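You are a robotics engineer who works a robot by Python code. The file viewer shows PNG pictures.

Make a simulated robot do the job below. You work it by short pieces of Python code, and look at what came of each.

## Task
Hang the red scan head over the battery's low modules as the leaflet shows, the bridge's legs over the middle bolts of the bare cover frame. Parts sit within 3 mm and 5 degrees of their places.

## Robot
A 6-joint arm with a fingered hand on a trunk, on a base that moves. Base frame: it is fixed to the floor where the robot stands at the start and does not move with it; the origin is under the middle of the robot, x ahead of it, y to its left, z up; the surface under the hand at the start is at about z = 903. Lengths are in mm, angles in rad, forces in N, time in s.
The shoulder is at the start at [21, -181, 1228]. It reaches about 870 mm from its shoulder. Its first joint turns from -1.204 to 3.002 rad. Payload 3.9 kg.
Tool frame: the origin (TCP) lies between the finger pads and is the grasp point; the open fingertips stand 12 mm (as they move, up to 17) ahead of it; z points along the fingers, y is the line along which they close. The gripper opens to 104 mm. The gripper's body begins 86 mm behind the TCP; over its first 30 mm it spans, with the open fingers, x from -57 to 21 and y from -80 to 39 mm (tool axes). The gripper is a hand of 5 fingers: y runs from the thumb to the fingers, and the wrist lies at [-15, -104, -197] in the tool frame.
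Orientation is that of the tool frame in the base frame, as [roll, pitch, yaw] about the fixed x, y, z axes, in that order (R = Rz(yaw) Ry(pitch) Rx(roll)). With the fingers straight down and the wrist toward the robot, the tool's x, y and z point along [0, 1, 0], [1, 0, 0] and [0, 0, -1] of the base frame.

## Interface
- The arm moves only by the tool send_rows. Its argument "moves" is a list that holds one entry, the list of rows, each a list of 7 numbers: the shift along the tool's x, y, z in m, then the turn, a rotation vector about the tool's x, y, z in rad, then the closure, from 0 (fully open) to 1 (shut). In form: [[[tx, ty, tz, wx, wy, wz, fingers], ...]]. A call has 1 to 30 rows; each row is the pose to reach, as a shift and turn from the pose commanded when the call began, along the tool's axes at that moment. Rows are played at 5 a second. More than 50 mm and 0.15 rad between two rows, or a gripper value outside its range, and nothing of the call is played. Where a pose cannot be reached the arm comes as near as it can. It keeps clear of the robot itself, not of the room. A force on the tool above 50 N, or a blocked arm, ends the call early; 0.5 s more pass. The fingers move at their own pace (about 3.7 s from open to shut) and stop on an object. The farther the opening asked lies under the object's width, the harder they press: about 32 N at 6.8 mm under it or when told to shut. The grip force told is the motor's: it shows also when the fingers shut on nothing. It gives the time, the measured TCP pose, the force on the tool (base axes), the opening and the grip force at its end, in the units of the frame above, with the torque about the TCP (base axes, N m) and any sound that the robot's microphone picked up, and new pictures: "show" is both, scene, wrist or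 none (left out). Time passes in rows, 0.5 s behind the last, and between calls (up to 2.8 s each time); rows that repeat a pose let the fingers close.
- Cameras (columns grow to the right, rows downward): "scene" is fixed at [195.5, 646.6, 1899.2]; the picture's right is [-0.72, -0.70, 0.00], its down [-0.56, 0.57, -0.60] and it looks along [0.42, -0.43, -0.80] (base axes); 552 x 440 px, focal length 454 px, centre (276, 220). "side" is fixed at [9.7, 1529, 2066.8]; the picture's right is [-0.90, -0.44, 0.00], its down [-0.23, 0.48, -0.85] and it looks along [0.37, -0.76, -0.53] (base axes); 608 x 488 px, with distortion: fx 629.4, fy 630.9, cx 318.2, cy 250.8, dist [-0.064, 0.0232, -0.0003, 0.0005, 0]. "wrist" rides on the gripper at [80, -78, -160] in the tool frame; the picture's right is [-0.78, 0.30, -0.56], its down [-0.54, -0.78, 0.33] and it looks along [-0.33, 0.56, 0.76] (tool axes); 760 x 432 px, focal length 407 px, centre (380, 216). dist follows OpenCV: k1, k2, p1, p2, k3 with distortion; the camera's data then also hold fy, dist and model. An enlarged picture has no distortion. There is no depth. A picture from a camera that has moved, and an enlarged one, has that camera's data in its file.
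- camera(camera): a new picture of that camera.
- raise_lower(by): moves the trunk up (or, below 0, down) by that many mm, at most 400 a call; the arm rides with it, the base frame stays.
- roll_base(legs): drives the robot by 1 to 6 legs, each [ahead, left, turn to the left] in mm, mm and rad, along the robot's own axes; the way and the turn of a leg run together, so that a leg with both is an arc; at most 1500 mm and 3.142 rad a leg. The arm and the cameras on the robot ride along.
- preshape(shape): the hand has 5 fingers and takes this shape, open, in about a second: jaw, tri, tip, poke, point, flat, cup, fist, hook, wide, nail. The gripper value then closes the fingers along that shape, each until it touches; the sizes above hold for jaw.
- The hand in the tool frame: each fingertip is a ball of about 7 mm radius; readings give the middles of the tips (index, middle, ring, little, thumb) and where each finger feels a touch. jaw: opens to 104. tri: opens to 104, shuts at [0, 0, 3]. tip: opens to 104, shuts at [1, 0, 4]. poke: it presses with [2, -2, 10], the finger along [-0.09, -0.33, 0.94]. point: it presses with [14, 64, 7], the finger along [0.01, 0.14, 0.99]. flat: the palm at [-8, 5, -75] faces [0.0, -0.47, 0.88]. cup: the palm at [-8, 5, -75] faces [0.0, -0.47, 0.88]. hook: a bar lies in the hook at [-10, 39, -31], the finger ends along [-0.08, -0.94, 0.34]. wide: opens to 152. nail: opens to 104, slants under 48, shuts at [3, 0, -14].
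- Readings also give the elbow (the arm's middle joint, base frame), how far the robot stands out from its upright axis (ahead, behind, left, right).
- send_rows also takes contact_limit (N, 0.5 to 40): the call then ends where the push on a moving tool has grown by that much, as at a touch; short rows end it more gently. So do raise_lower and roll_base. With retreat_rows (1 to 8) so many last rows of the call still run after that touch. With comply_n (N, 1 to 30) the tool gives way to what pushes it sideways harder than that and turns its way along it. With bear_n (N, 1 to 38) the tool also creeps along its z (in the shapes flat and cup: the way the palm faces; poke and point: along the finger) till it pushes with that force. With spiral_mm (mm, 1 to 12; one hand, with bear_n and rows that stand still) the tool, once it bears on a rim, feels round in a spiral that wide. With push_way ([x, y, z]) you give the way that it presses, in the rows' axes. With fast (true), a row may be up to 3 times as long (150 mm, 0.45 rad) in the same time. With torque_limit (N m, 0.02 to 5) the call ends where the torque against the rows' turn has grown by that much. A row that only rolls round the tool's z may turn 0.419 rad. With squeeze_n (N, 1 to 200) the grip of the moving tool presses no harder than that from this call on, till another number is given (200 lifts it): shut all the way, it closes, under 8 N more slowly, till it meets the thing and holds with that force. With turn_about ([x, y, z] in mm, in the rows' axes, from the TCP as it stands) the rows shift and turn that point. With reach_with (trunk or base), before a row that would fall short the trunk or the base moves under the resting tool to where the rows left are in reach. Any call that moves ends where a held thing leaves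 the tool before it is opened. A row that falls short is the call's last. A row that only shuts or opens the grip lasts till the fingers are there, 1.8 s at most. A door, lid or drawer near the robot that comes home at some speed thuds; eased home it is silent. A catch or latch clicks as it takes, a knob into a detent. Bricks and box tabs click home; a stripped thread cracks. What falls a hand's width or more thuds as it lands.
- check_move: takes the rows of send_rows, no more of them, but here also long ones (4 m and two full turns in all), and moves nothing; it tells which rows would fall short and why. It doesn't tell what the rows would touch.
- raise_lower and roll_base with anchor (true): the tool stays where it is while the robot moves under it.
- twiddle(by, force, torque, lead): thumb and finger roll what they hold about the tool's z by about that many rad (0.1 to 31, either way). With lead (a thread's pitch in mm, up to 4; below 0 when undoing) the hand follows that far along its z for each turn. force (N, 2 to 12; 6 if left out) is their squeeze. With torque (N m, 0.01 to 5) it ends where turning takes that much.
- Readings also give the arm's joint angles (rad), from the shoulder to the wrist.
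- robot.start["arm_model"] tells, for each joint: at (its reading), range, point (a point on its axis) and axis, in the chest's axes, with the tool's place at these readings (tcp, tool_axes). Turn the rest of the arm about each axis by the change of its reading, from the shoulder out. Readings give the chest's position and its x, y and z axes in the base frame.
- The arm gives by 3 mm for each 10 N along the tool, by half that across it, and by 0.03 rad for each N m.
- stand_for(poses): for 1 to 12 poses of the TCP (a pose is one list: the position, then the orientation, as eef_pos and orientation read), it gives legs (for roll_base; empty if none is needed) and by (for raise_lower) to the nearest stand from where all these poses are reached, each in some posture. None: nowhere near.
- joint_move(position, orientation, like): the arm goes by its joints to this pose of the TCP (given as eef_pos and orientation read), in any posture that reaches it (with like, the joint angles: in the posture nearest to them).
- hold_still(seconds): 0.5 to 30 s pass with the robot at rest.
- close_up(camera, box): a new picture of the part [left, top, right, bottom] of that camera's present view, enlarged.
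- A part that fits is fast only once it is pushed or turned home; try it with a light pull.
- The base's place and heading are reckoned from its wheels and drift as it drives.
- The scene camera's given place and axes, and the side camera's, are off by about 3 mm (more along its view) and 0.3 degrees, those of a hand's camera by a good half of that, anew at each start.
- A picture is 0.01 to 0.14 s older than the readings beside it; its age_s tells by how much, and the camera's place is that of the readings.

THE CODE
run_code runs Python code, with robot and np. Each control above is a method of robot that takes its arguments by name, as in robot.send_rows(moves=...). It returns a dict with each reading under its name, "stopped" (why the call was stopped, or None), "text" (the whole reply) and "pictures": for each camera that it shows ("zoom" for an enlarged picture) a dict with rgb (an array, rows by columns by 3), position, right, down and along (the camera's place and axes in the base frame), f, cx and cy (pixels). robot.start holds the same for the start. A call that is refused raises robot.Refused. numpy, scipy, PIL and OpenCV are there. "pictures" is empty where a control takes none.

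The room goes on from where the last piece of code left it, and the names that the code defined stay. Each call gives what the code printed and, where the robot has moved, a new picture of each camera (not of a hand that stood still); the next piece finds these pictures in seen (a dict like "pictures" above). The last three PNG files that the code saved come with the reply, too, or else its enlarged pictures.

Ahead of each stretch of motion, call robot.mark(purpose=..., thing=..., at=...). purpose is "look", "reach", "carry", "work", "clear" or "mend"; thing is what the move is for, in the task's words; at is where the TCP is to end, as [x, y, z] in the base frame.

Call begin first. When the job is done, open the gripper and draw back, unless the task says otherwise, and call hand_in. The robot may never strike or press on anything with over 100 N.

Request:
begin()

```text
The code runs in /workdir/runs/start0.
time_s: 0.0
eef_pos: [610.8, -33.4, 1277.6]
orientation: [-3.14, -0.003, 1.569]
force: [-0.3, 0.5, -1.0]
moment: [0.02, -0.02, -0.03]
grip_width: 103.4
finger_force: 0.0
shape: jaw
fingertips: [[5.8, 58.5, 3.5], [-10.9, 58.9, 3.8], [-28.3, 58.7, -0.1], [-43.2, 56.7, -18.9], [-0.4, -59.4, 1.4]]
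joint angles: [1.503, -0.412, 0.0, 1.145, -0.304, -1.984, 0.182]
elbow: [327.6, -49.8, 1224.1]
trunk travel left (down, up): [-332.0, 125.0]
robot x, y, heading: [1.4, -1.1, 0.007]
stands out: [686.0, 284.0, 284.0, 284.0]
chest position: [-16.2, -1.4, 1228.4]
chest axes: [[0.999, 0.0, -0.0445], [0.0, 1.0, 0.0009], [0.0445, -0.0009, 0.999]]
at 0 s; pictures: scene, wrist, side
```

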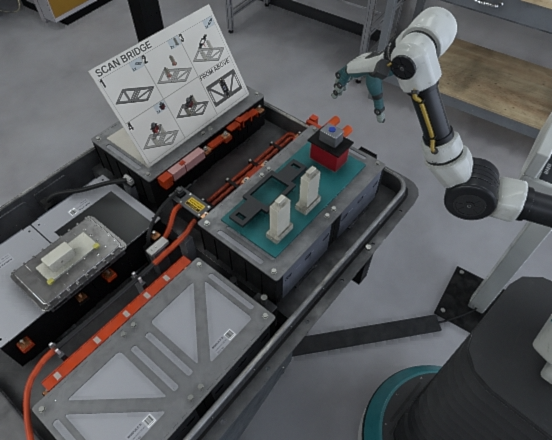

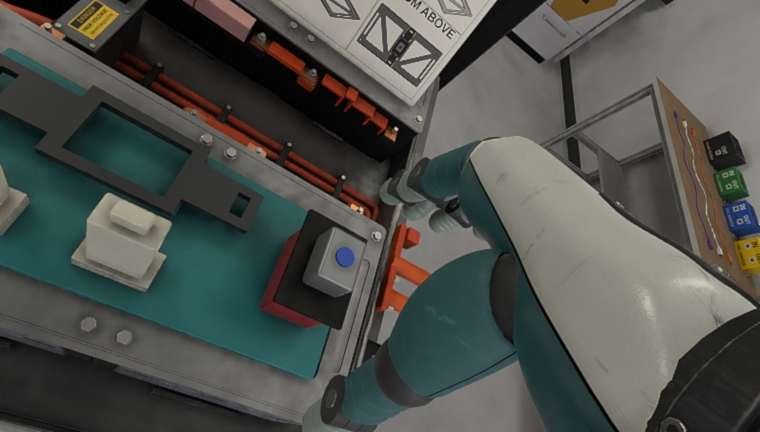

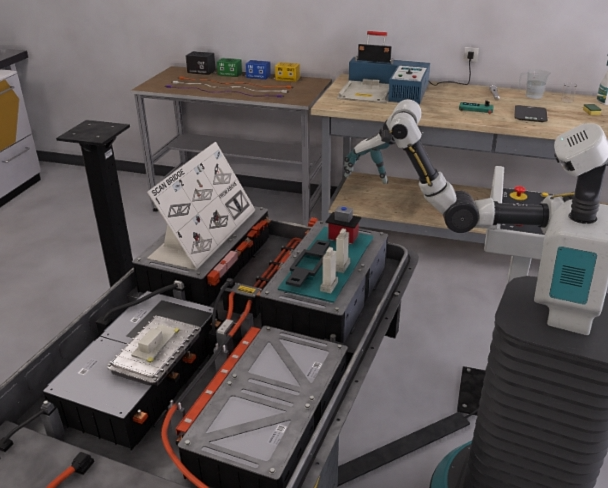

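```python
from PIL import Image
import os
print(robot.start.keys())
print(robot.start['arm_model'])
def save(p,n): Image.fromarray(p['rgb']).save(n)
z=robot.close_up(camera='scene',box=[85,0,255,170]); print(z['text']); p=z['pictures']['zoom']; print(p['rgb'].shape, {k:v for k,v in p.items() if k!='rgb'})
save(p,'a.png')
z=robot.close_up(camera='scene',box=[210,105,370,265]); save(z['pictures']['zoom'],'b.png')
z=robot.close_up(camera='scene',box=[20,240,290,440]); save(z['pictures']['zoom'],'c.png')
```

```text
dict_keys(['stopped', 'text', 'time_s', 'eef_pos', 'orientation', 'force', 'moment', 'grip_width', 'finger_force', 'shape', 'fingertips', 'joint angles', 'elbow', 'trunk travel left (down, up)', 'robot x, y, heading', 'stands out', 'chest position', 'chest axes', 'pictures', 'arm_model'])
{'at': [1.50255, -0.41137, 0.0, 1.14459, -0.30299, -1.98479, 0.18221], 'range': [[-1.15192, 2.96706], [-0.40143, 2.56563], [0.0, 0.0], [0.03491, 2.51327], [-2.86234, 2.86234], [-2.00713, 2.00713], [-3.00197, 3.00197]], 'point': [[37.4, -110.5, 1.1], [37.4, -180.2, 1.2], [128.2, -140.6, -4.9], [342.1, -47.9, 10.8], [408.6, -21.0, 82.5], [507.6, -47.5, 271.7], [542.6, -47.4, 229.2]], 'axis': [[0.0, -1.0, 0.0009], [-0.0661, -0.0009, -0.9978], [0.0, 0.0, 0.0], [0.3989, -0.9166, -0.0256], [0.4383, 0.166, 0.8834], [0.1404, -0.9834, 0.1152], [0.6366, 0.0006, -0.7712]], 'slides': [False, False, False, False, False, False, False], 'tcp': [620.7, -32.4, 79.2], 'tool_axes': [[-0.0007, 1.0, 0.0002], [0.999, 0.0007, 0.0442], [0.0442, 0.0002, -0.999]]}
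2.59 times; it has an f, cx and cy of its own
(440, 552, 3) {'position': array([ 195.5,  646.6, 1899.2]), 'right': array([-0.7154, -0.6987,  0.    ]), 'down': array([-0.5568,  0.5702, -0.604 ]), 'along': array([ 0.422 , -0.4321, -0.797 ]), 'f': 1175.8, 'cx': 550.4, 'cy': 569.4, 'age_s': 0.054}
at 0 s; pictures: a.png, b.png, c.png
```

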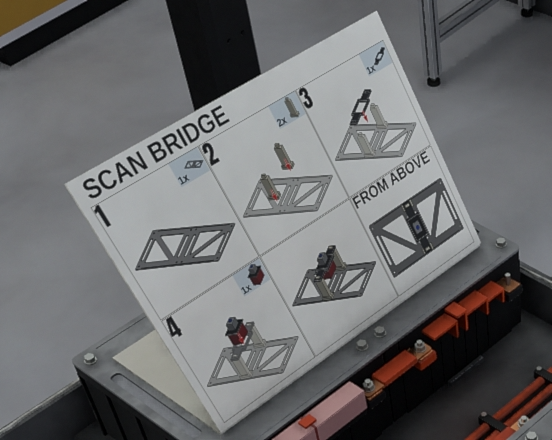

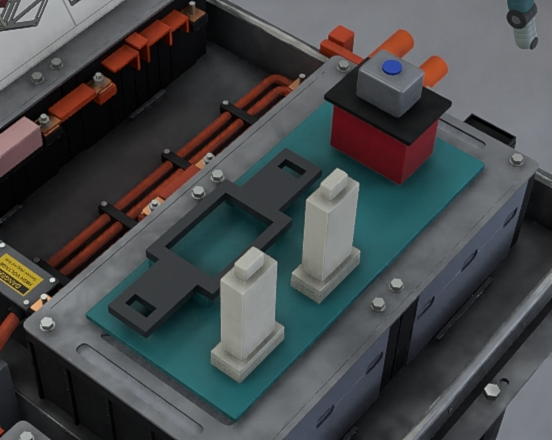

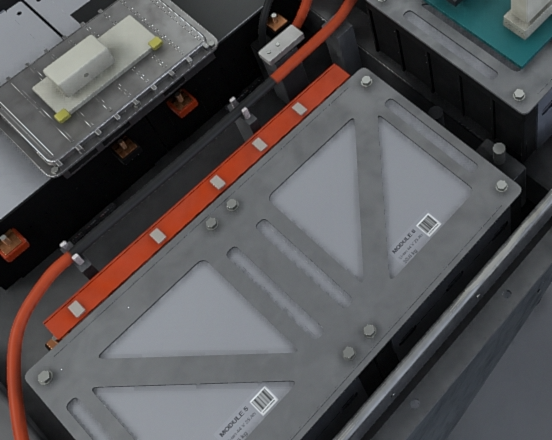

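```python
def zoom(cam,box,n=None,scale=2):
    z=robot.close_up(camera=cam,box=box); p=z['pictures']['zoom']
    if n:
        im=Image.fromarray(p['rgb']); im=im.resize((im.width*scale,im.height*scale),Image.LANCZOS); im.save(n)
    return p
zoom('scene',[140,5,232,95],'a.png')
zoom('scene',[165,55,257,128],'b.png')
zoom('scene',[110,80,202,160],'c.png')
```

```text
at 0 s; pictures: a.png, b.png, c.png
```

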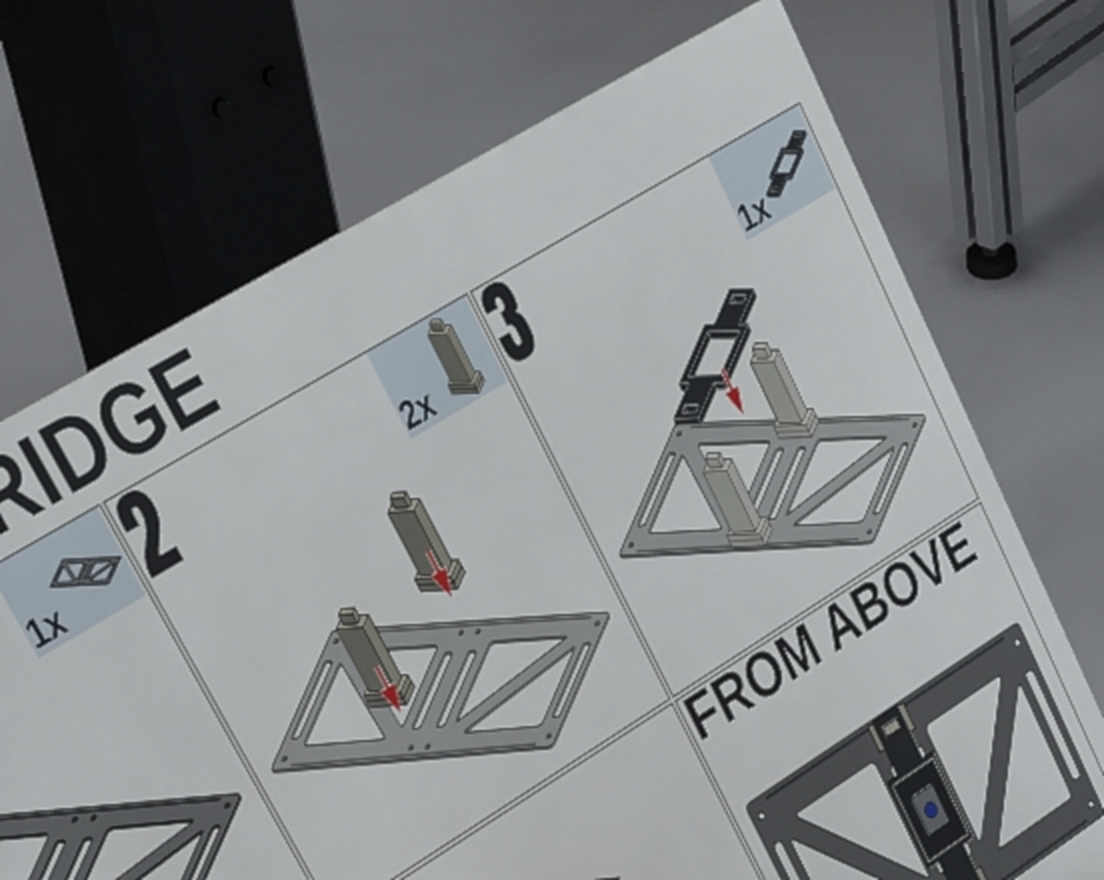

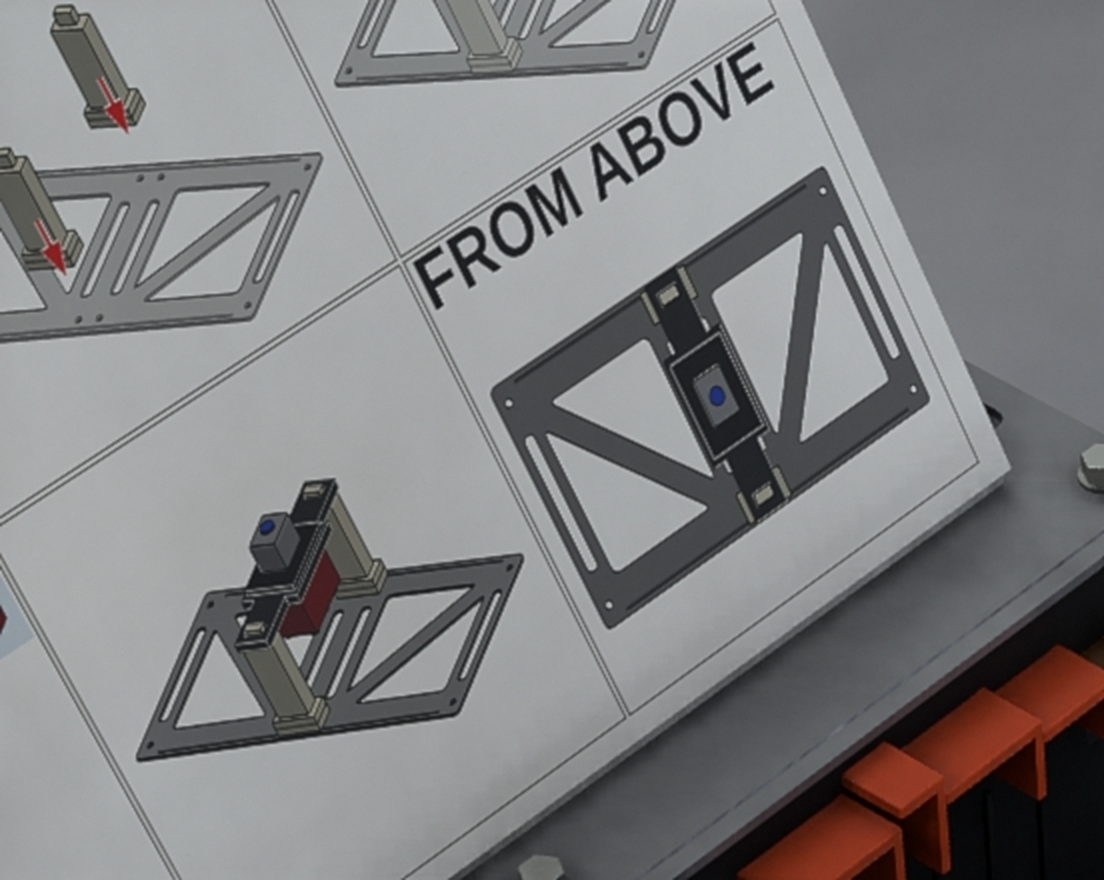

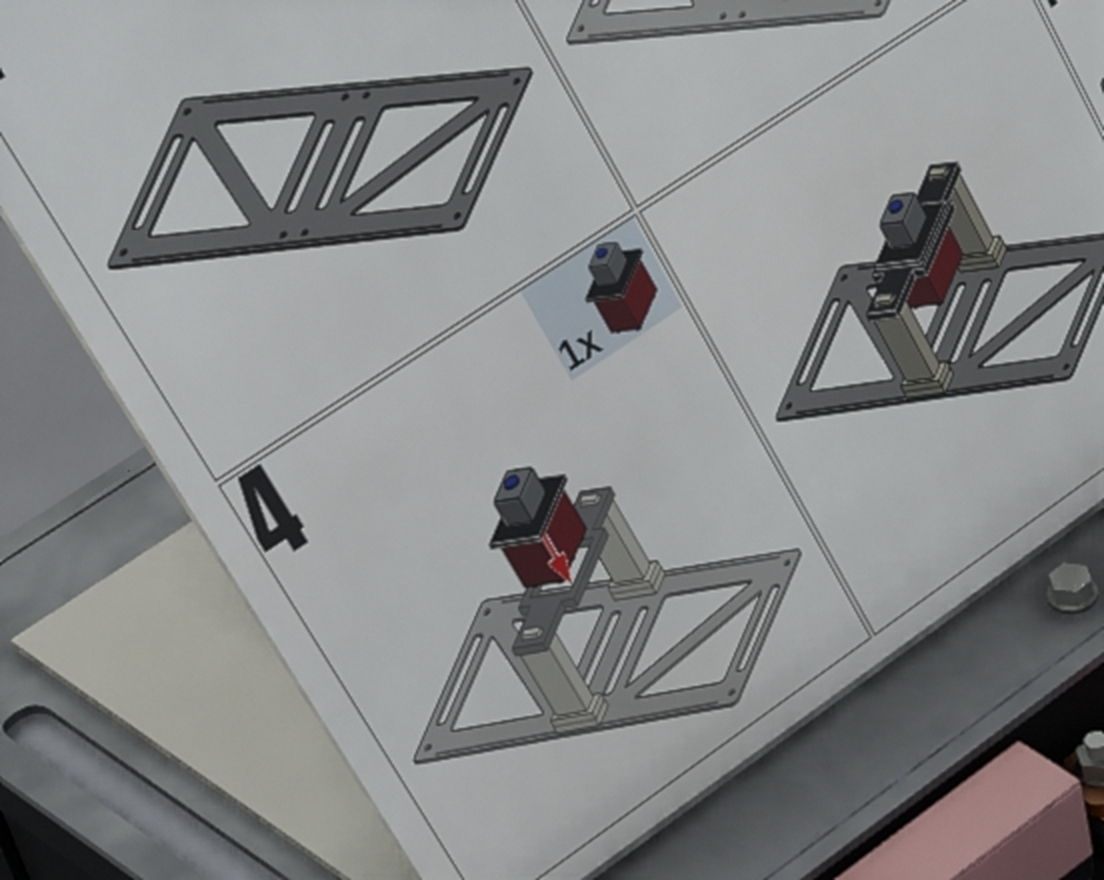

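```python
import cv2, pickle
from scipy.spatial.transform import Rotation as Rot
from scipy.optimize import least_squares
Z={}
def zoom(cam,box,key,n=None,scale=2):
    z=robot.close_up(camera=cam,box=box); p=z['pictures']['zoom']; p['cam']=cam; Z[key]=p
    if n:
        im=Image.fromarray(p['rgb']); im=im.resize((im.width*scale,im.height*scale),Image.LANCZOS); im.save(n)
    print(key,p['rgb'].shape,p['f'],p['cx'],p['cy'])
    return p
zoom('scene',[245,158,337,250],'s_legs','a.png')
zoom('side',[280,205,382,300],'d_legs','b.png')
zoom('wrist',[0,40,400,350],'w_all','c.png',scale=2)
for k,p in robot.start['pictures'].items(): print(k,{a:b for a,b in p.items() if a!='rgb'})
```

```text
s_legs (440, 552, 3) 2172.7 204.3 296.5
d_legs (486, 608, 3) 3227.9 238.2 234.3
w_all (432, 760, 3) 567.5 529.5 245.3
scene {'position': array([ 195.5,  646.6, 1899.2]), 'right': array([-0.7154, -0.6987,  0.    ]), 'down': array([-0.5568,  0.5702, -0.604 ]), 'along': array([ 0.422 , -0.4321, -0.797 ]), 'f': 454.3, 'cx': 276.0, 'cy': 220.0, 'age_s': 0.054}
wrist {'position': array([ 533.4,   46.2, 1436.5]), 'right': array([ 0.2985, -0.7769,  0.5545]), 'down': array([-0.7773, -0.5349, -0.3311]), 'along': array([ 0.5537, -0.3321, -0.7636]), 'f': 407.3, 'cx': 380.0, 'cy': 216.0, 'age_s': 0.022}
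side {'position': array([   9.7, 1529. , 2066.8]), 'right': array([-0.9  , -0.436,  0.   ]), 'down': array([-0.2311,  0.4771, -0.8479]), 'along': array([ 0.3697, -0.7631, -0.5301]), 'f': 629.4, 'cx': 318.2, 'cy': 250.8, 'fy': 630.9, 'dist': array([-0.064 ,  0.0232, -0.0003,  0.0005,  0.    ]), 'model': 'radial', 'age_s': 0.051}
at 0 s; pictures: a.png, b.png, c.png
```

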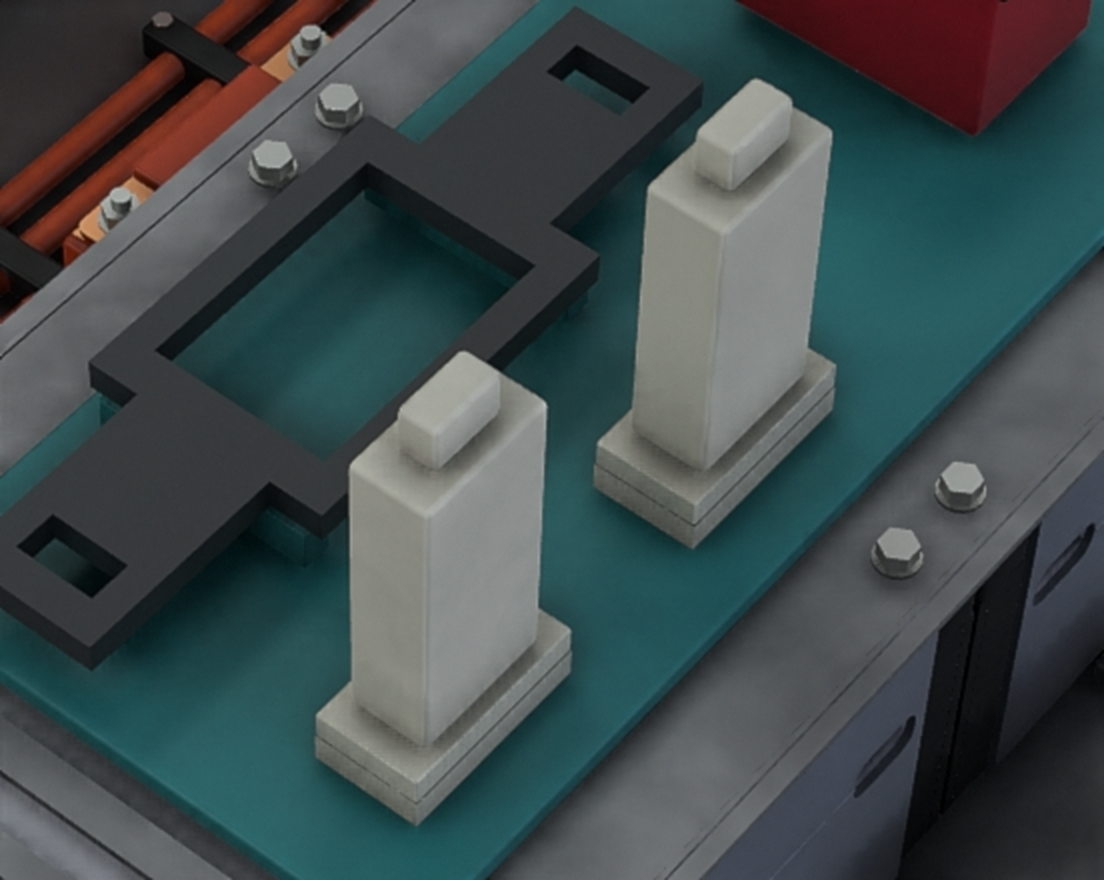

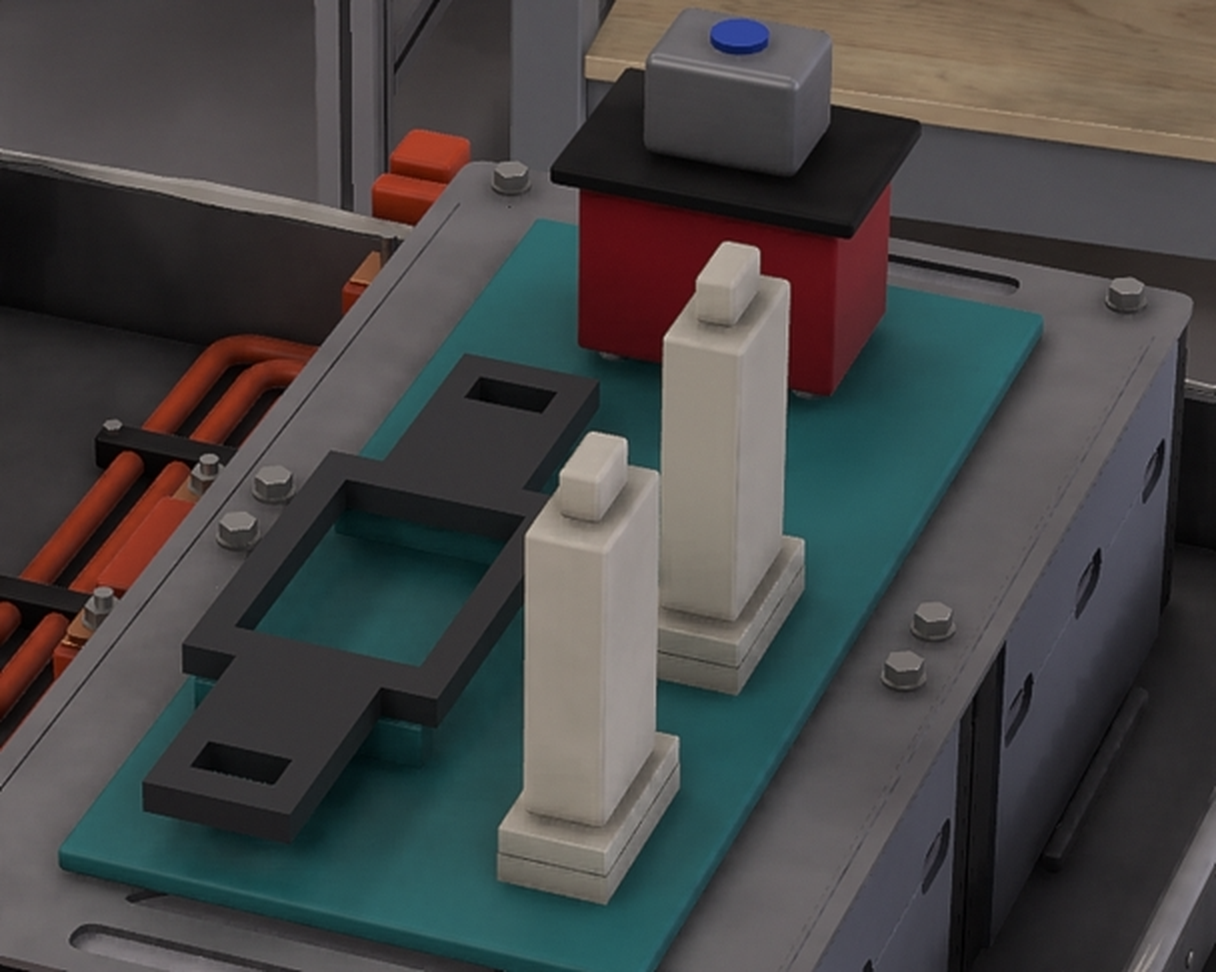

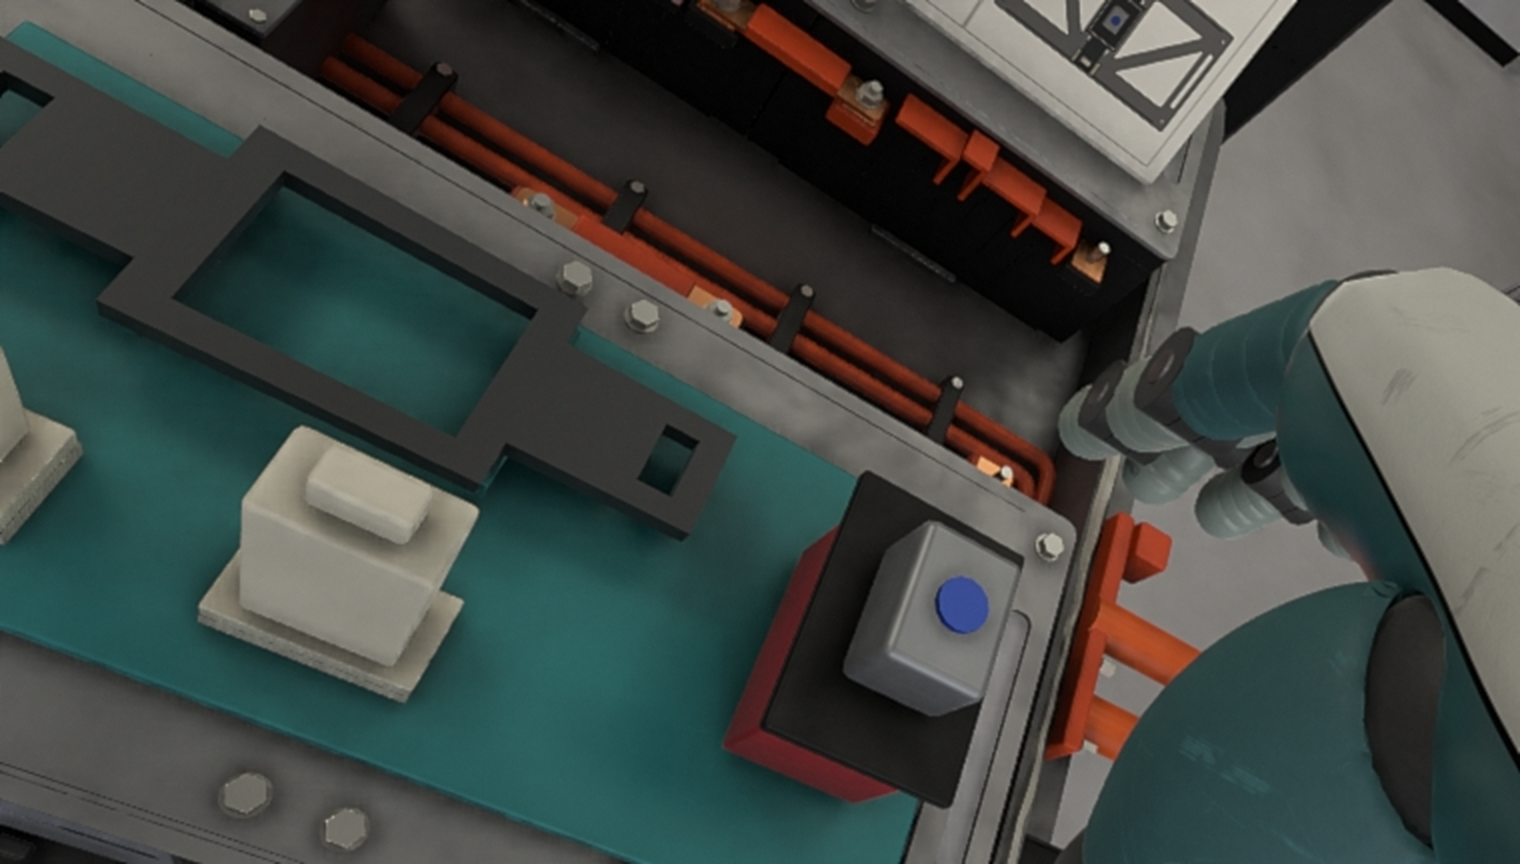

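```python
zoom('scene',[110,318,222,412],'s_bolts','a.png')
zoom('side',[205,345,327,443],'d_bolts','b.png')
zoom('scene',[290,108,382,182],'s_head','c.png')
```

```text
s_bolts (440, 552, 3) 2126.5 790.9 -458.7
d_bolts (486, 608, 3) 3085.4 562.1 -461.6
s_head (440, 552, 3) 2701.2 -80.8 665.9
at 0 s; pictures: a.png, b.png, c.png
```

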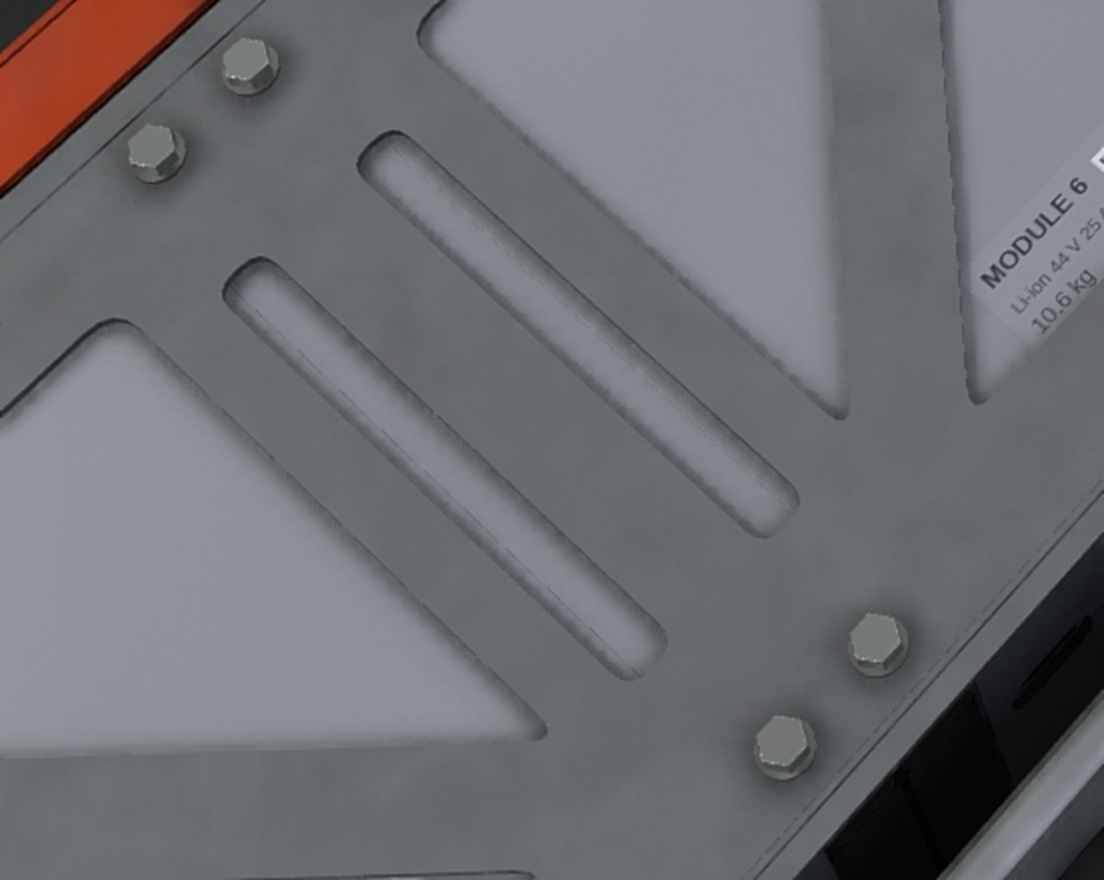

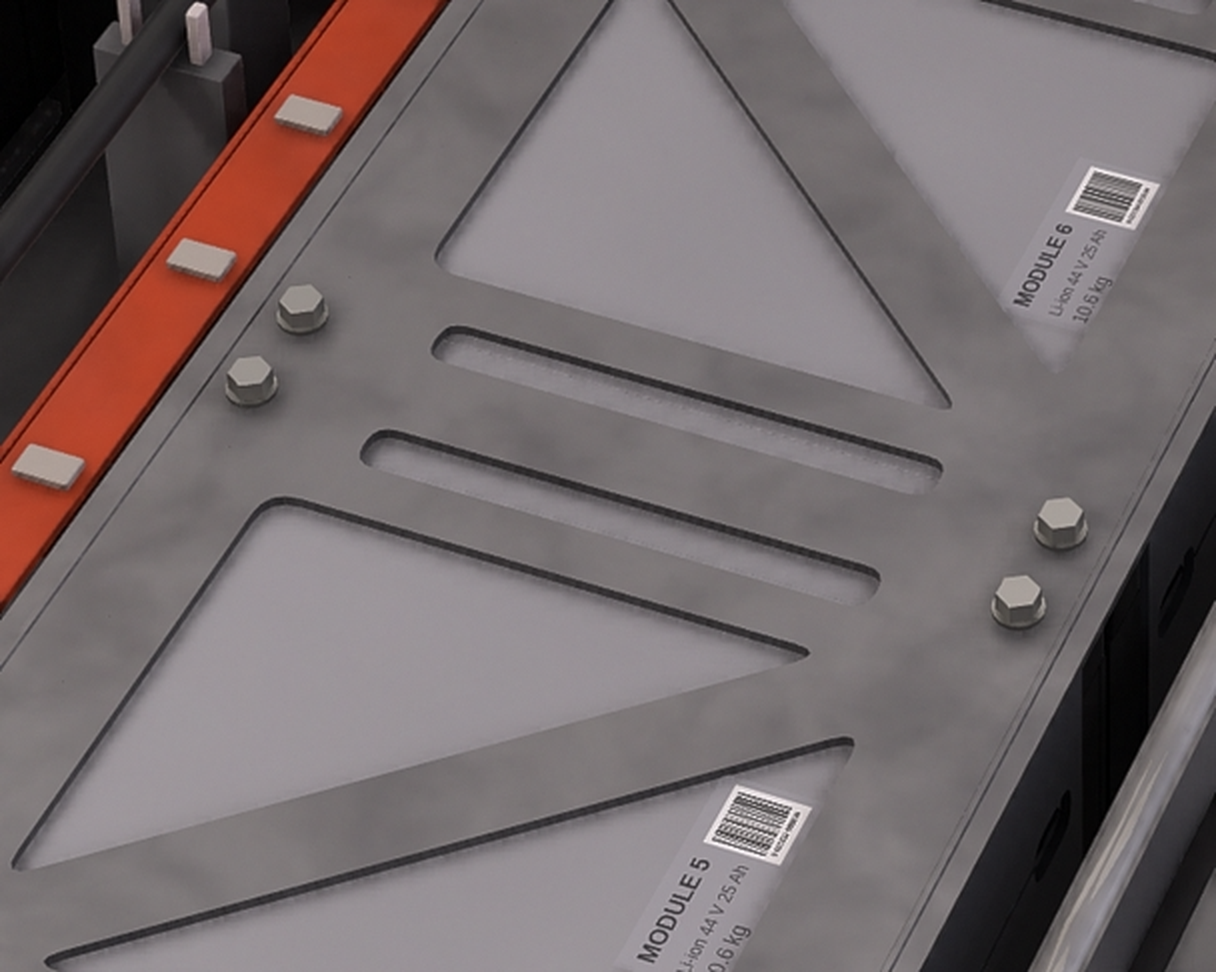

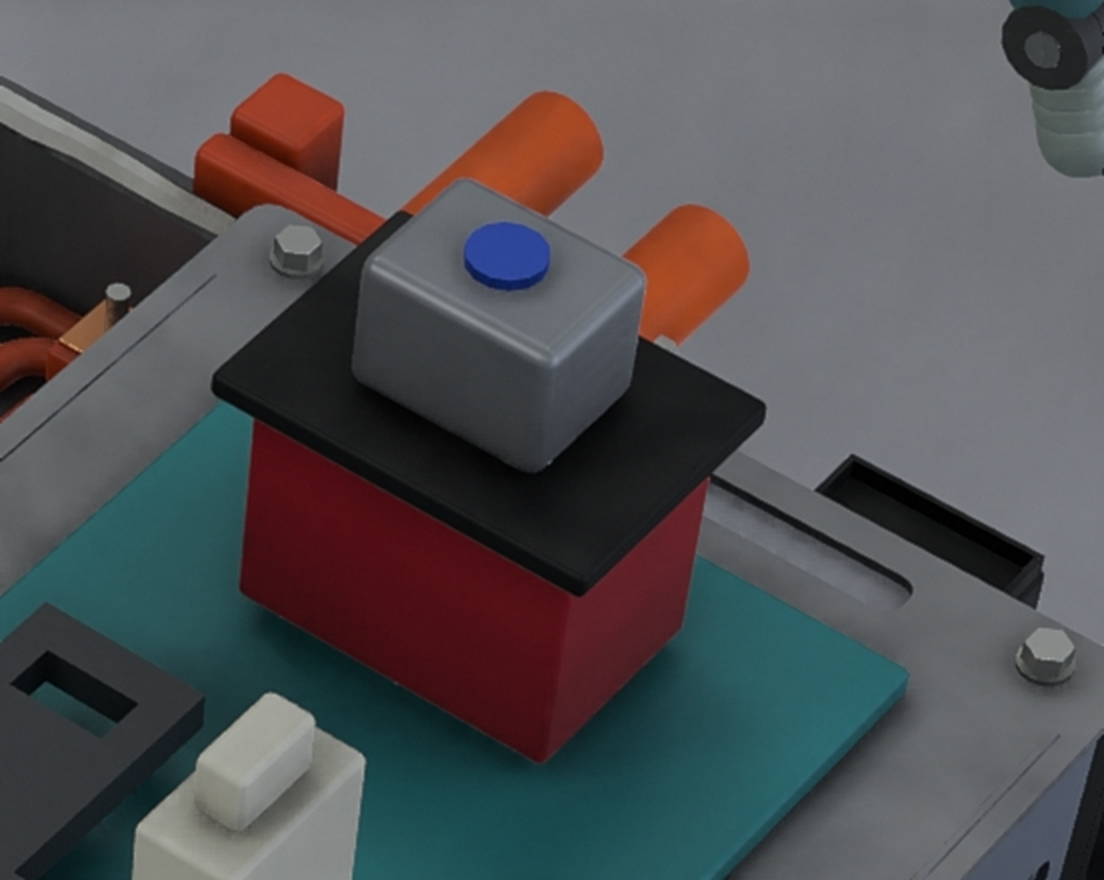

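```python
CORR={}  # camera -> 6 params (dpos in camera axes, rotvec in camera axes)
def camRT(p,corr=None):
    R=np.array([p['right'],p['down'],p['along']]).T
    U,_,Vt=np.linalg.svd(R); R=U@Vt
    t=np.array(p['position'],float)
    c=(CORR if corr is None else corr).get(p['cam'])
    if c is not None:
        t=t+R@c[:3]; R=R@Rot.from_rotvec(c[3:]).as_matrix()
    return R,t
def proj(p,X,corr=None):
    R,t=camRT(p,corr); q=(np.atleast_2d(X)-t)@R
    return np.stack([p['cx']+p['f']*q[:,0]/q[:,2],p['cy']+p['f']*q[:,1]/q[:,2]],1)
def ray(p,uv,corr=None):
    R,t=camRT(p,corr); d=R@np.array([(uv[0]-p['cx'])/p['f'],(uv[1]-p['cy'])/p['f'],1]); return t,d/np.linalg.norm(d)
def onz(key,uv,z,s=2):
    t,d=ray(Z[key],np.array(uv)/s); return t+d*(z-t[2])/d[2]
def tri(obs,corr=None,s=2):
    A=np.zeros((3,3));b=np.zeros(3);L=[]
    for k,uv in obs.items():
        t,d=ray(Z[k],np.array(uv)/s,corr); M=np.eye(3)-np.outer(d,d); A+=M;b+=M@t;L.append((M,t))
    X=np.linalg.solve(A,b); return X,[round(float(np.linalg.norm(M@(X-t))),1) for M,t in L]
OBS={
'mA1':dict(s_legs=(273,156),d_legs=(237,523),w_all=(574,277)),
'mA2':dict(s_legs=(339,98),d_legs=(273,477),w_all=(644,315)),
'mB1':dict(s_legs=(898,545),d_legs=(904,663),w_all=(245,795)),
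'mB2':dict(s_legs=(962,479),d_legs=(934,614),w_all=(346,830)),
'mCf':dict(s_head=(297,241),d_legs=(511,171),w_all=(1050,546)),
'mCn':dict(s_head=(1049,646),d_legs=(1127,288)),
'bRf':dict(s_legs=(577,7),d_legs=(465,353),w_all=(737,436),s_head=(46,603)),
'bRn':dict(s_legs=(702,83),d_legs=(599,380),w_all=(686,532),s_head=(204,698)),
'bLn':dict(s_legs=(91,650),d_legs=(291,815)),
'wRf':dict(s_legs=(368,162),d_legs=(346,479),w_all=(538,309)),
'wRn':dict(s_legs=(535,265),d_legs=(523,515),w_all=(453,437)),
'wLf':dict(s_legs=(156,350),d_legs=(235,626),w_all=(285,171)),
'wLn':dict(s_legs=(326,461),d_legs=(420,667),w_all=(173,297)),
'oLf':dict(s_legs=(90,362),d_legs=(183,644),w_all=(262,125)),
'oLn':dict(s_legs=(323,516),d_legs=(437,700),w_all=(98,301)),
'oRf':dict(s_legs=(369,115),d_legs=(331,450),w_all=(587,308)),
'oRn':dict(s_legs=(599,256),w_all=(478,484)),
'tF1':dict(s_bolts=(248,61),d_bolts=(302,298)),
'tF2':dict(s_bolts=(153,147),d_bolts=(250,370)),
'tN1':dict(s_bolts=(876,637),d_bolts=(1062,513)),
'tN2':dict(s_bolts=(782,740),d_bolts=(1019,591)),
'blue':dict(s_head=(507,253),d_legs=(740,34),w_all=(964,604)),
}
for k,o in OBS.items():
    X,e=tri(o); print(k,X.round(1),e)
def bundle(OBS):
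    names=list(OBS); X0=np.array([tri(OBS[n])[0] for n in names])
    cams=['scene','side','wrist']
    sig={'scene':np.r_[2,2,4,[.004]*3],'side':np.r_[2,2,4,[.004]*3],'wrist':np.r_[1.2,1.2,2,[.0022]*3]}
    def f(x):
        corr={c:x[6*i:6*i+6] for i,c in enumerate(cams)}; X=x[18:].reshape(-1,3); r=[]
        for c in cams: r+=list(corr[c]/sig[c])
        for n,P in zip(names,X):
            for k,uv in OBS[n].items(): r+=list((proj(Z[k],P,corr)[0]-np.array(uv)/2)/0.6)
        return np.array(r)
    s=least_squares(f,np.r_[np.zeros(18),X0.ravel()],x_scale='jac')
    C=np.linalg.inv(s.jac.T@s.jac); sd=np.sqrt(np.diag(C))[18:].reshape(-1,3)
    return {c:s.x[6*i:6*i+6] for i,c in enumerate(cams)},dict(zip(names,s.x[18:].reshape(-1,3))),dict(zip(names,sd)),s
c,P,sd,s=bundle(OBS); CORR.update(c); np.set_printoptions(suppress=True,precision=4,linewidth=150)
print(c,s.cost,np.abs(s.fun).max())
for k in P: print(k,P[k].round(1),sd[k].round(1),tri(OBS[k])[1])
```

```text
mA1 [ 786.6   91.  1025.9] [2.4, 0.8, 2.3]
mA2 [ 789.4   62.6 1025.4] [2.5, 0.9, 2.0]
mB1 [ 577.7   73.9 1026.4] [2.3, 0.8, 1.6]
mB2 [ 579.9   45.8 1026.1] [2.4, 0.9, 1.5]
mCf [ 804.7 -137.5 1026.9] [2.7, 0.5, 2.7]
mCn [ 595.3 -150.8 1030.2] [1.1, 1.1]
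bRf [ 750.6   10.6 1051.4] [1.3, 1.4, 1.8, 1.7]
bRn [ 706.3    8.6 1052.4] [1.6, 1.3, 1.8, 1.4]
bLn [ 683.7  255.3 1055.9] [0.9, 0.9]
wRf [ 750.4   90.9 1051.6] [2.1, 1.1, 1.2]
wRn [ 693.7   86.8 1052.1] [2.0, 0.8, 1.6]
wLf [ 743.4  175.  1051.4] [2.1, 1.2, 1.1]
wLn [ 687.   170.4 1051.3] [1.8, 1.3, 0.7]
oLf [ 753.   189.1 1051. ] [2.1, 1.4, 0.9]
oLn [ 675.3  182.9 1050.8] [2.0, 1.2, 1.0]
oRf [ 761.7   78.5 1051.6] [2.4, 1.2, 1.5]
oRn [ 685.4   72.1 1049. ] [1.6, 1.6]
tF1 [711.5 564.9 965.2] [1.0, 1.0]
tF2 [709.5 592.7 965.1] [1.1, 1.1]
tN1 [503.7 547.5 964.5] [1.5, 1.5]
tN2 [501.4 575.4 964.6] [1.4, 1.4]
blue [ 694.5  -66.7 1137.8] [2.1, 0.8, 1.4]
{'scene': array([ 1.1995, -2.6341, -0.9346, -0.0032,  0.0014, -0.0005]), 'side': array([-1.4937,  0.4966, -0.6585, -0.0004,  0.0007,  0.0009]), 'wrist': array([-0.8111,  0.4058, -0.2342,  0.003 ,  0.0019, -0.0021])} 20.05453516749072 1.7972562559371852
mA1 [ 786.1   90.8 1025.1] [2.  1.6 2.5] [0.4, 0.5, 0.9]
mA2 [ 788.9   62.3 1024.6] [2.  1.6 2.5] [0.3, 0.2, 0.5]
mB1 [ 577.2   73.1 1024.7] [1.7 1.5 2.4] [0.2, 0.1, 0.3]
mB2 [ 579.5   44.9 1024.3] [1.7 1.6 2.4] [0.2, 0.1, 0.2]
mCf [ 804.8 -138.6 1025.5] [2.3 2.3 3. ] [0.5, 0.2, 0.6]
mCn [ 596.3 -157.7 1023.9] [2.  2.5 3.1] [0.0, 0.0]
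bRf [ 749.6    9.9 1050.4] [2.  1.7 2.5] [0.4, 0.0, 0.4, 0.1]
bRn [ 705.4    7.6 1051.1] [1.9 1.7 2.5] [0.1, 0.1, 0.3, 0.3]
bLn [ 685.   251.8 1051. ] [1.8 1.5 2.3] [0.1, 0.1]
wRf [ 749.7   90.6 1050.7] [1.9 1.6 2.4] [0.1, 0.1, 0.2]
wRn [ 693.1   86.3 1051. ] [1.8 1.5 2.4] [0.2, 0.5, 0.3]
wLf [ 742.7  174.7 1050.6] [1.8 1.5 2.3] [0.0, 0.1, 0.1]
wLn [ 686.3  170.  1050.2] [1.8 1.5 2.3] [0.2, 0.3, 0.5]
oLf [ 752.3  188.9 1050.2] [1.9 1.5 2.3] [0.2, 0.4, 0.5]
oLn [ 674.6  182.5 1049.8] [1.7 1.5 2.3] [0.1, 0.1, 0.1]
oRf [ 761.1   78.3 1050.8] [1.9 1.6 2.4] [0.2, 0.2, 0.1]
oRn [ 683.6   71.8 1050.2] [1.8 1.5 2.4] [0.1, 0.1]
tF1 [712.4 563.6 961.3] [1.9 1.7 2.4] [0.1, 0.1]
tF2 [710.3 591.5 961.3] [1.9 1.8 2.4] [0.1, 0.1]
tN1 [503.8 546.2 960.7] [1.7 1.7 2.3] [0.1, 0.1]
tN2 [501.5 574.3 960.9] [1.7 1.7 2.3] [0.1, 0.1]
blue [ 694.2  -67.6 1136.4] [1.9 1.8 2.5] [0.0, 0.2, 0.3]
at 0 s; pictures: none, as the robot has not moved
```

```python
def Rz(a): return Rot.from_euler('z',a).as_matrix()
def W(pose,loc): return np.array([pose[0],pose[1],0])+np.atleast_2d(loc)@Rz(pose[2]).T
# leg: x thin axis, y long axis.  sx=+1 far, sy=+1 left
# levels: fb foot bottom, ft foot top, bb body bottom, bt body top, tt tenon top
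legobs={0:[ # leg A (left, +y)
('s_legs','fb',-1,1,(417,825)),('s_legs','fb',1,1,(316,755)),('s_legs','fb',-1,-1,(571,669)),
('s_legs','ft',-1,1,(417,785)),('s_legs','ft',1,1,(316,714)),('s_legs','ft',-1,-1,(572,629)),
('s_legs','bt',-1,1,(428,515)),('s_legs','bt',1,1,(349,465)),('s_legs','bt',-1,-1,(548,402)),
('s_legs','bb',-1,1,(426,748)),
('s_legs','tt',-1,1,(436,434)),('s_legs','tt',1,1,(398,409)),('s_legs','tt',-1,-1,(501,372)),('s_legs','tt',1,-1,(463,348)),
('d_legs','fb',-1,1,(607,904)),('d_legs','fb',1,1,(498,879)),('d_legs','fb',-1,-1,(680,787)),
('d_legs','ft',-1,1,(606,853)),('d_legs','ft',1,1,(498,828)),('d_legs','ft',-1,-1,(680,736)),
('d_legs','bt',-1,1,(605,557)),('d_legs','bt',1,1,(524,538)),('d_legs','bt',-1,-1,(660,471)),
('d_legs','tt',-1,1,(598,486)),('d_legs','tt',1,1,(559,477)),('d_legs','tt',-1,-1,(629,437)),('d_legs','tt',1,-1,(590,430))],
1:[
('s_legs','fb',-1,1,(693,549)),('s_legs','fb',1,1,(594,484)),('s_legs','fb',-1,-1,(833,406)),
('s_legs','ft',-1,1,(695,506)),('s_legs','ft',1,1,(596,443)),('s_legs','ft',-1,-1,(836,365)),
('s_legs','bt',-1,1,(722,233)),('s_legs','bt',1,1,(647,187)),('s_legs','bt',-1,-1,(833,129)),
('s_legs','bb',-1,1,(705,472)),
('s_legs','tt',-1,1,(734,156)),('s_legs','tt',1,1,(696,133)),('s_legs','tt',-1,-1,(793,98)),('s_legs','tt',1,-1,(756,76)),
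('d_legs','fb',-1,1,(737,695)),('d_legs','fb',-1,-1,(804,589)),
('d_legs','ft',-1,1,(738,645)),('d_legs','ft',-1,-1,(805,539)),
('d_legs','bt',-1,1,(741,354)),('d_legs','bt',1,1,(663,335)),('d_legs','bt',-1,-1,(791,280)),
('d_legs','tt',-1,1,(733,291)),('d_legs','tt',1,1,(696,282)),('d_legs','tt',-1,-1,(761,247)),('d_legs','tt',1,-1,(724,239)),
('w_all','bt',-1,1,(241,501)),('w_all','bt',1,1,(300,423)),('w_all','bt',1,-1,(481,508)),('w_all','bt',-1,-1,(432,594)),
('w_all','ft',-1,1,(198,606)),('w_all','ft',-1,-1,(411,693)),('w_all','ft',1,-1,(464,600)),('w_all','fb',-1,1,(199,622)),('w_all','fb',-1,-1,(405,703)),
]}
def legres(x):
    fx,fy,bx,by,tx,ty,z0,z1,z2,z3=x[6:]
    L={'fb':(fx,fy,z0),'ft':(fx,fy,z1),'bb':(bx,by,z1),'bt':(bx,by,z2),'tt':(tx,ty,z3)}
    r=[]
    for i in (0,1):
        for k,l,sx,sy,uv in legobs[i]:
            a,b,z=L[l]; r+=list(proj(Z[k],W(x[3*i:3*i+3],[sx*a/2,sy*b/2,z]))[0]-np.array(uv)/2)
    return np.array(r)
s=least_squares(legres,[630,200,0.08,630,100,.08,35,60,26,46,12,24,1020,1035,1120,1135]); LEG=s.x
print(LEG, np.degrees(LEG[[2,5]]), np.std(s.fun), np.abs(s.fun).max())
headobs=[('s_head','pt',1,1,(212,377)),('s_head','pt',-1,1,(582,581)),('s_head','pt',-1,-1,(767,405)),('s_head','pt',1,-1,(400,209)),
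('s_head','pb',1,1,(213,394)),('s_head','pb',-1,1,(581,598)),('s_head','pb',-1,-1,(765,421)),
('s_head','rb',1,1,(239,592)),('s_head','rb',-1,1,(541,765)),('s_head','rb',-1,-1,(683,629)),
('s_head','kt',1,1,(360,259)),('s_head','kt',-1,1,(550,362)),('s_head','kt',-1,-1,(650,269)),('s_head','kt',1,-1,(463,173)),
('s_head','kb',-1,1,(536,477)),('s_head','kb',1,1,(351,375)),
('d_legs','pt',1,1,(551,168)),('d_legs','pt',-1,1,(853,224)),('d_legs','pt',-1,-1,(922,121)),('d_legs','pt',1,-1,(627,67)),
('d_legs','pb',1,1,(551,182)),('d_legs','pb',-1,1,(853,239)),
('d_legs','rb',1,1,(579,346)),('d_legs','rb',-1,1,(832,397)),('d_legs','rb',-1,-1,(885,314)),
('d_legs','kt',1,1,(644,58)),('d_legs','kt',-1,1,(796,86)),('d_legs','kt',-1,-1,(833,31)),('d_legs','kt',1,-1,(684,6)),
('d_legs','kb',-1,1,(795,178)),('d_legs','kb',1,1,(644,149)),
('w_all','pt',1,1,(866,470)),('w_all','pt',-1,1,(765,725)),('w_all','pt',-1,-1,(951,809)),('w_all','rb',-1,1,(723,747)),('w_all','rb',-1,-1,(853,802)),
('w_all','kt',1,1,(932,518)),('w_all','kt',-1,1,(884,657)),('w_all','kt',-1,-1,(983,703)),('w_all','kt',1,-1,(1023,568)),
]
def headres(x):
    px,py,rx,ry,kx,ky,z0,z1,z2,z3=x[3:]
    L={'rb':(rx,ry,z0),'pb':(px,py,z1),'pt':(px,py,z2),'kb':(kx,ky,z2),'kt':(kx,ky,z3)}
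    r=[]
    for k,l,sx,sy,uv in headobs:
        a,b,z=L[l]; r+=list(proj(Z[k],W(x[:3],[sx*a/2,sy*b/2,z]))[0]-np.array(uv)/2)
    return np.array(r)
s=least_squares(headres,[694,-67,0,90,70,80,50,45,35,1020,1090,1095,1135]); HEAD=s.x
print(HEAD,np.degrees(HEAD[2]),np.std(s.fun),np.abs(s.fun).max())
# bridge
zb=1050.5
for n,k,uv in [('hR','s_legs',[(577,45),(651,87),(623,113),(547,69)]),('hR','d_legs',[(481,376),(558,393),(541,414),(464,397)]),('hR','w_all',[(667,423),(699,439),(671,496),(638,480)]),
 ('hL','s_legs',[(53,514),(127,566),(92,598),(17,546)]),('hL','d_legs',[(209,741),(292,760),(274,785),(190,765)]),('endL','d_legs',[(143,782),(291,815)]),('neck','d_legs',[(236,656),(381,688),(384,461),(524,490)]),('neck','s_legs',[(137,394),(271,482),(414,143),(551,224)])]:
    Q=np.array([onz(k,u,zb) for u in uv]); print(n,k,Q[:,:2].round(1).tolist(),Q.mean(0).round(1))
print(tri(dict(s_legs=(92,669),d_legs=(291,841))),tri(dict(s_legs=(323,538),d_legs=(437,726))))
print('support',tri(dict(s_legs=(306,568),d_legs=(421,766))))
print('mat',tri(dict(s_head=(908,675),d_legs=(1043,316))))
```

```text
[ 622.7611  192.2536    0.0825  631.6694   82.8134    0.0793   31.8644   60.074    23.0822   43.3052   11.1158   23.8766 1026.3571 1043.7809
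 1135.2593 1150.0693] [4.7259 4.5455] 0.7459967532950843 3.064524979350665
[ 693.9097  -67.3939    0.0817   96.7164   68.7271   82.6901   54.0087   48.5613   35.1315 1031.5073 1093.1116 1098.8721 1133.0176] 4.682692116275895 0.951084173016866 2.99712903614909
hR s_legs [[739.4, 20.4], [714.5, 17.9], [713.4, 30.2], [739.1, 32.6]] [ 726.6   25.3 1050.5]
hR d_legs [[739.3, 20.0], [714.0, 18.9], [713.4, 32.1], [738.6, 33.3]] [ 726.3   26.1 1050.5]
hR w_all [[738.9, 33.4], [740.4, 20.9], [715.0, 18.6], [713.7, 30.9]] [ 727.    25.9 1050.5]
hL s_legs [[722.6, 229.5], [697.6, 227.8], [696.6, 240.6], [721.6, 242.5]] [ 709.6  235.1 1050.5]
hL d_legs [[722.3, 229.2], [697.3, 227.4], [696.2, 240.4], [721.6, 241.9]] [ 709.4  234.7 1050.5]
endL d_legs [[729.4, 254.8], [685.5, 251.1]] [ 707.4  252.9 1050.5]
neck d_legs [[735.3, 188.2], [691.0, 184.9], [744.0, 76.5], [699.6, 73.0]] [ 717.5  130.6 1050.5]
neck s_legs [[735.7, 188.2], [691.1, 184.4], [745.8, 77.1], [700.0, 72.6]] [ 718.1  130.6 1050.5]
(array([ 685.5531,  251.4524, 1042.1035]), [0.1, 0.1]) (array([ 674.4238,  182.9263, 1041.2823]), [0.0, 0.0])
support (array([ 678.1112,  185.6478, 1028.1486]), [0.1, 0.1])
mat (array([ 612.7699, -126.6351, 1025.8066]), [0.2, 0.2])
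at 0 s; pictures: none, as the robot has not moved
```

```python
zoom('scene',[270,230,552,440],'s_floor','a.png')
zoom('side',[300,290,608,488],'d_floor','b.png')
TH=np.radians(4.72)
def ori(yaw): return [np.pi,0,np.pi/2+yaw]
poses=[[623,192,1118]+ori(TH),[632,83,1118]+ori(TH),[711,577,1046]+ori(TH),[503,560,1046]+ori(TH),
[718,130,1048]+ori(TH),[607,569,1070]+ori(TH+np.pi/2),[694,-67,1118]+ori(TH),[607,569,1100]+ori(TH),[607,569,1200]+ori(TH)]
r=robot.stand_for(poses=poses); print(r['text'])
poses2=poses[:6]+[[694,-67,1118]+ori(TH+np.pi/2),[607,569,1100]+ori(TH+np.pi/2),[607,569,1200]+ori(TH+np.pi/2)]
r=robot.stand_for(poses=poses2); print(r['text'])
```

```text
s_floor (440, 552, 3) 889.3 11.7 9.4
d_floor (486, 608, 3) 1218.4 35.5 -19.2
legs: None
by: None
legs: None
by: None
at 0 s; pictures: scene, wrist, side, a.png, b.png
```

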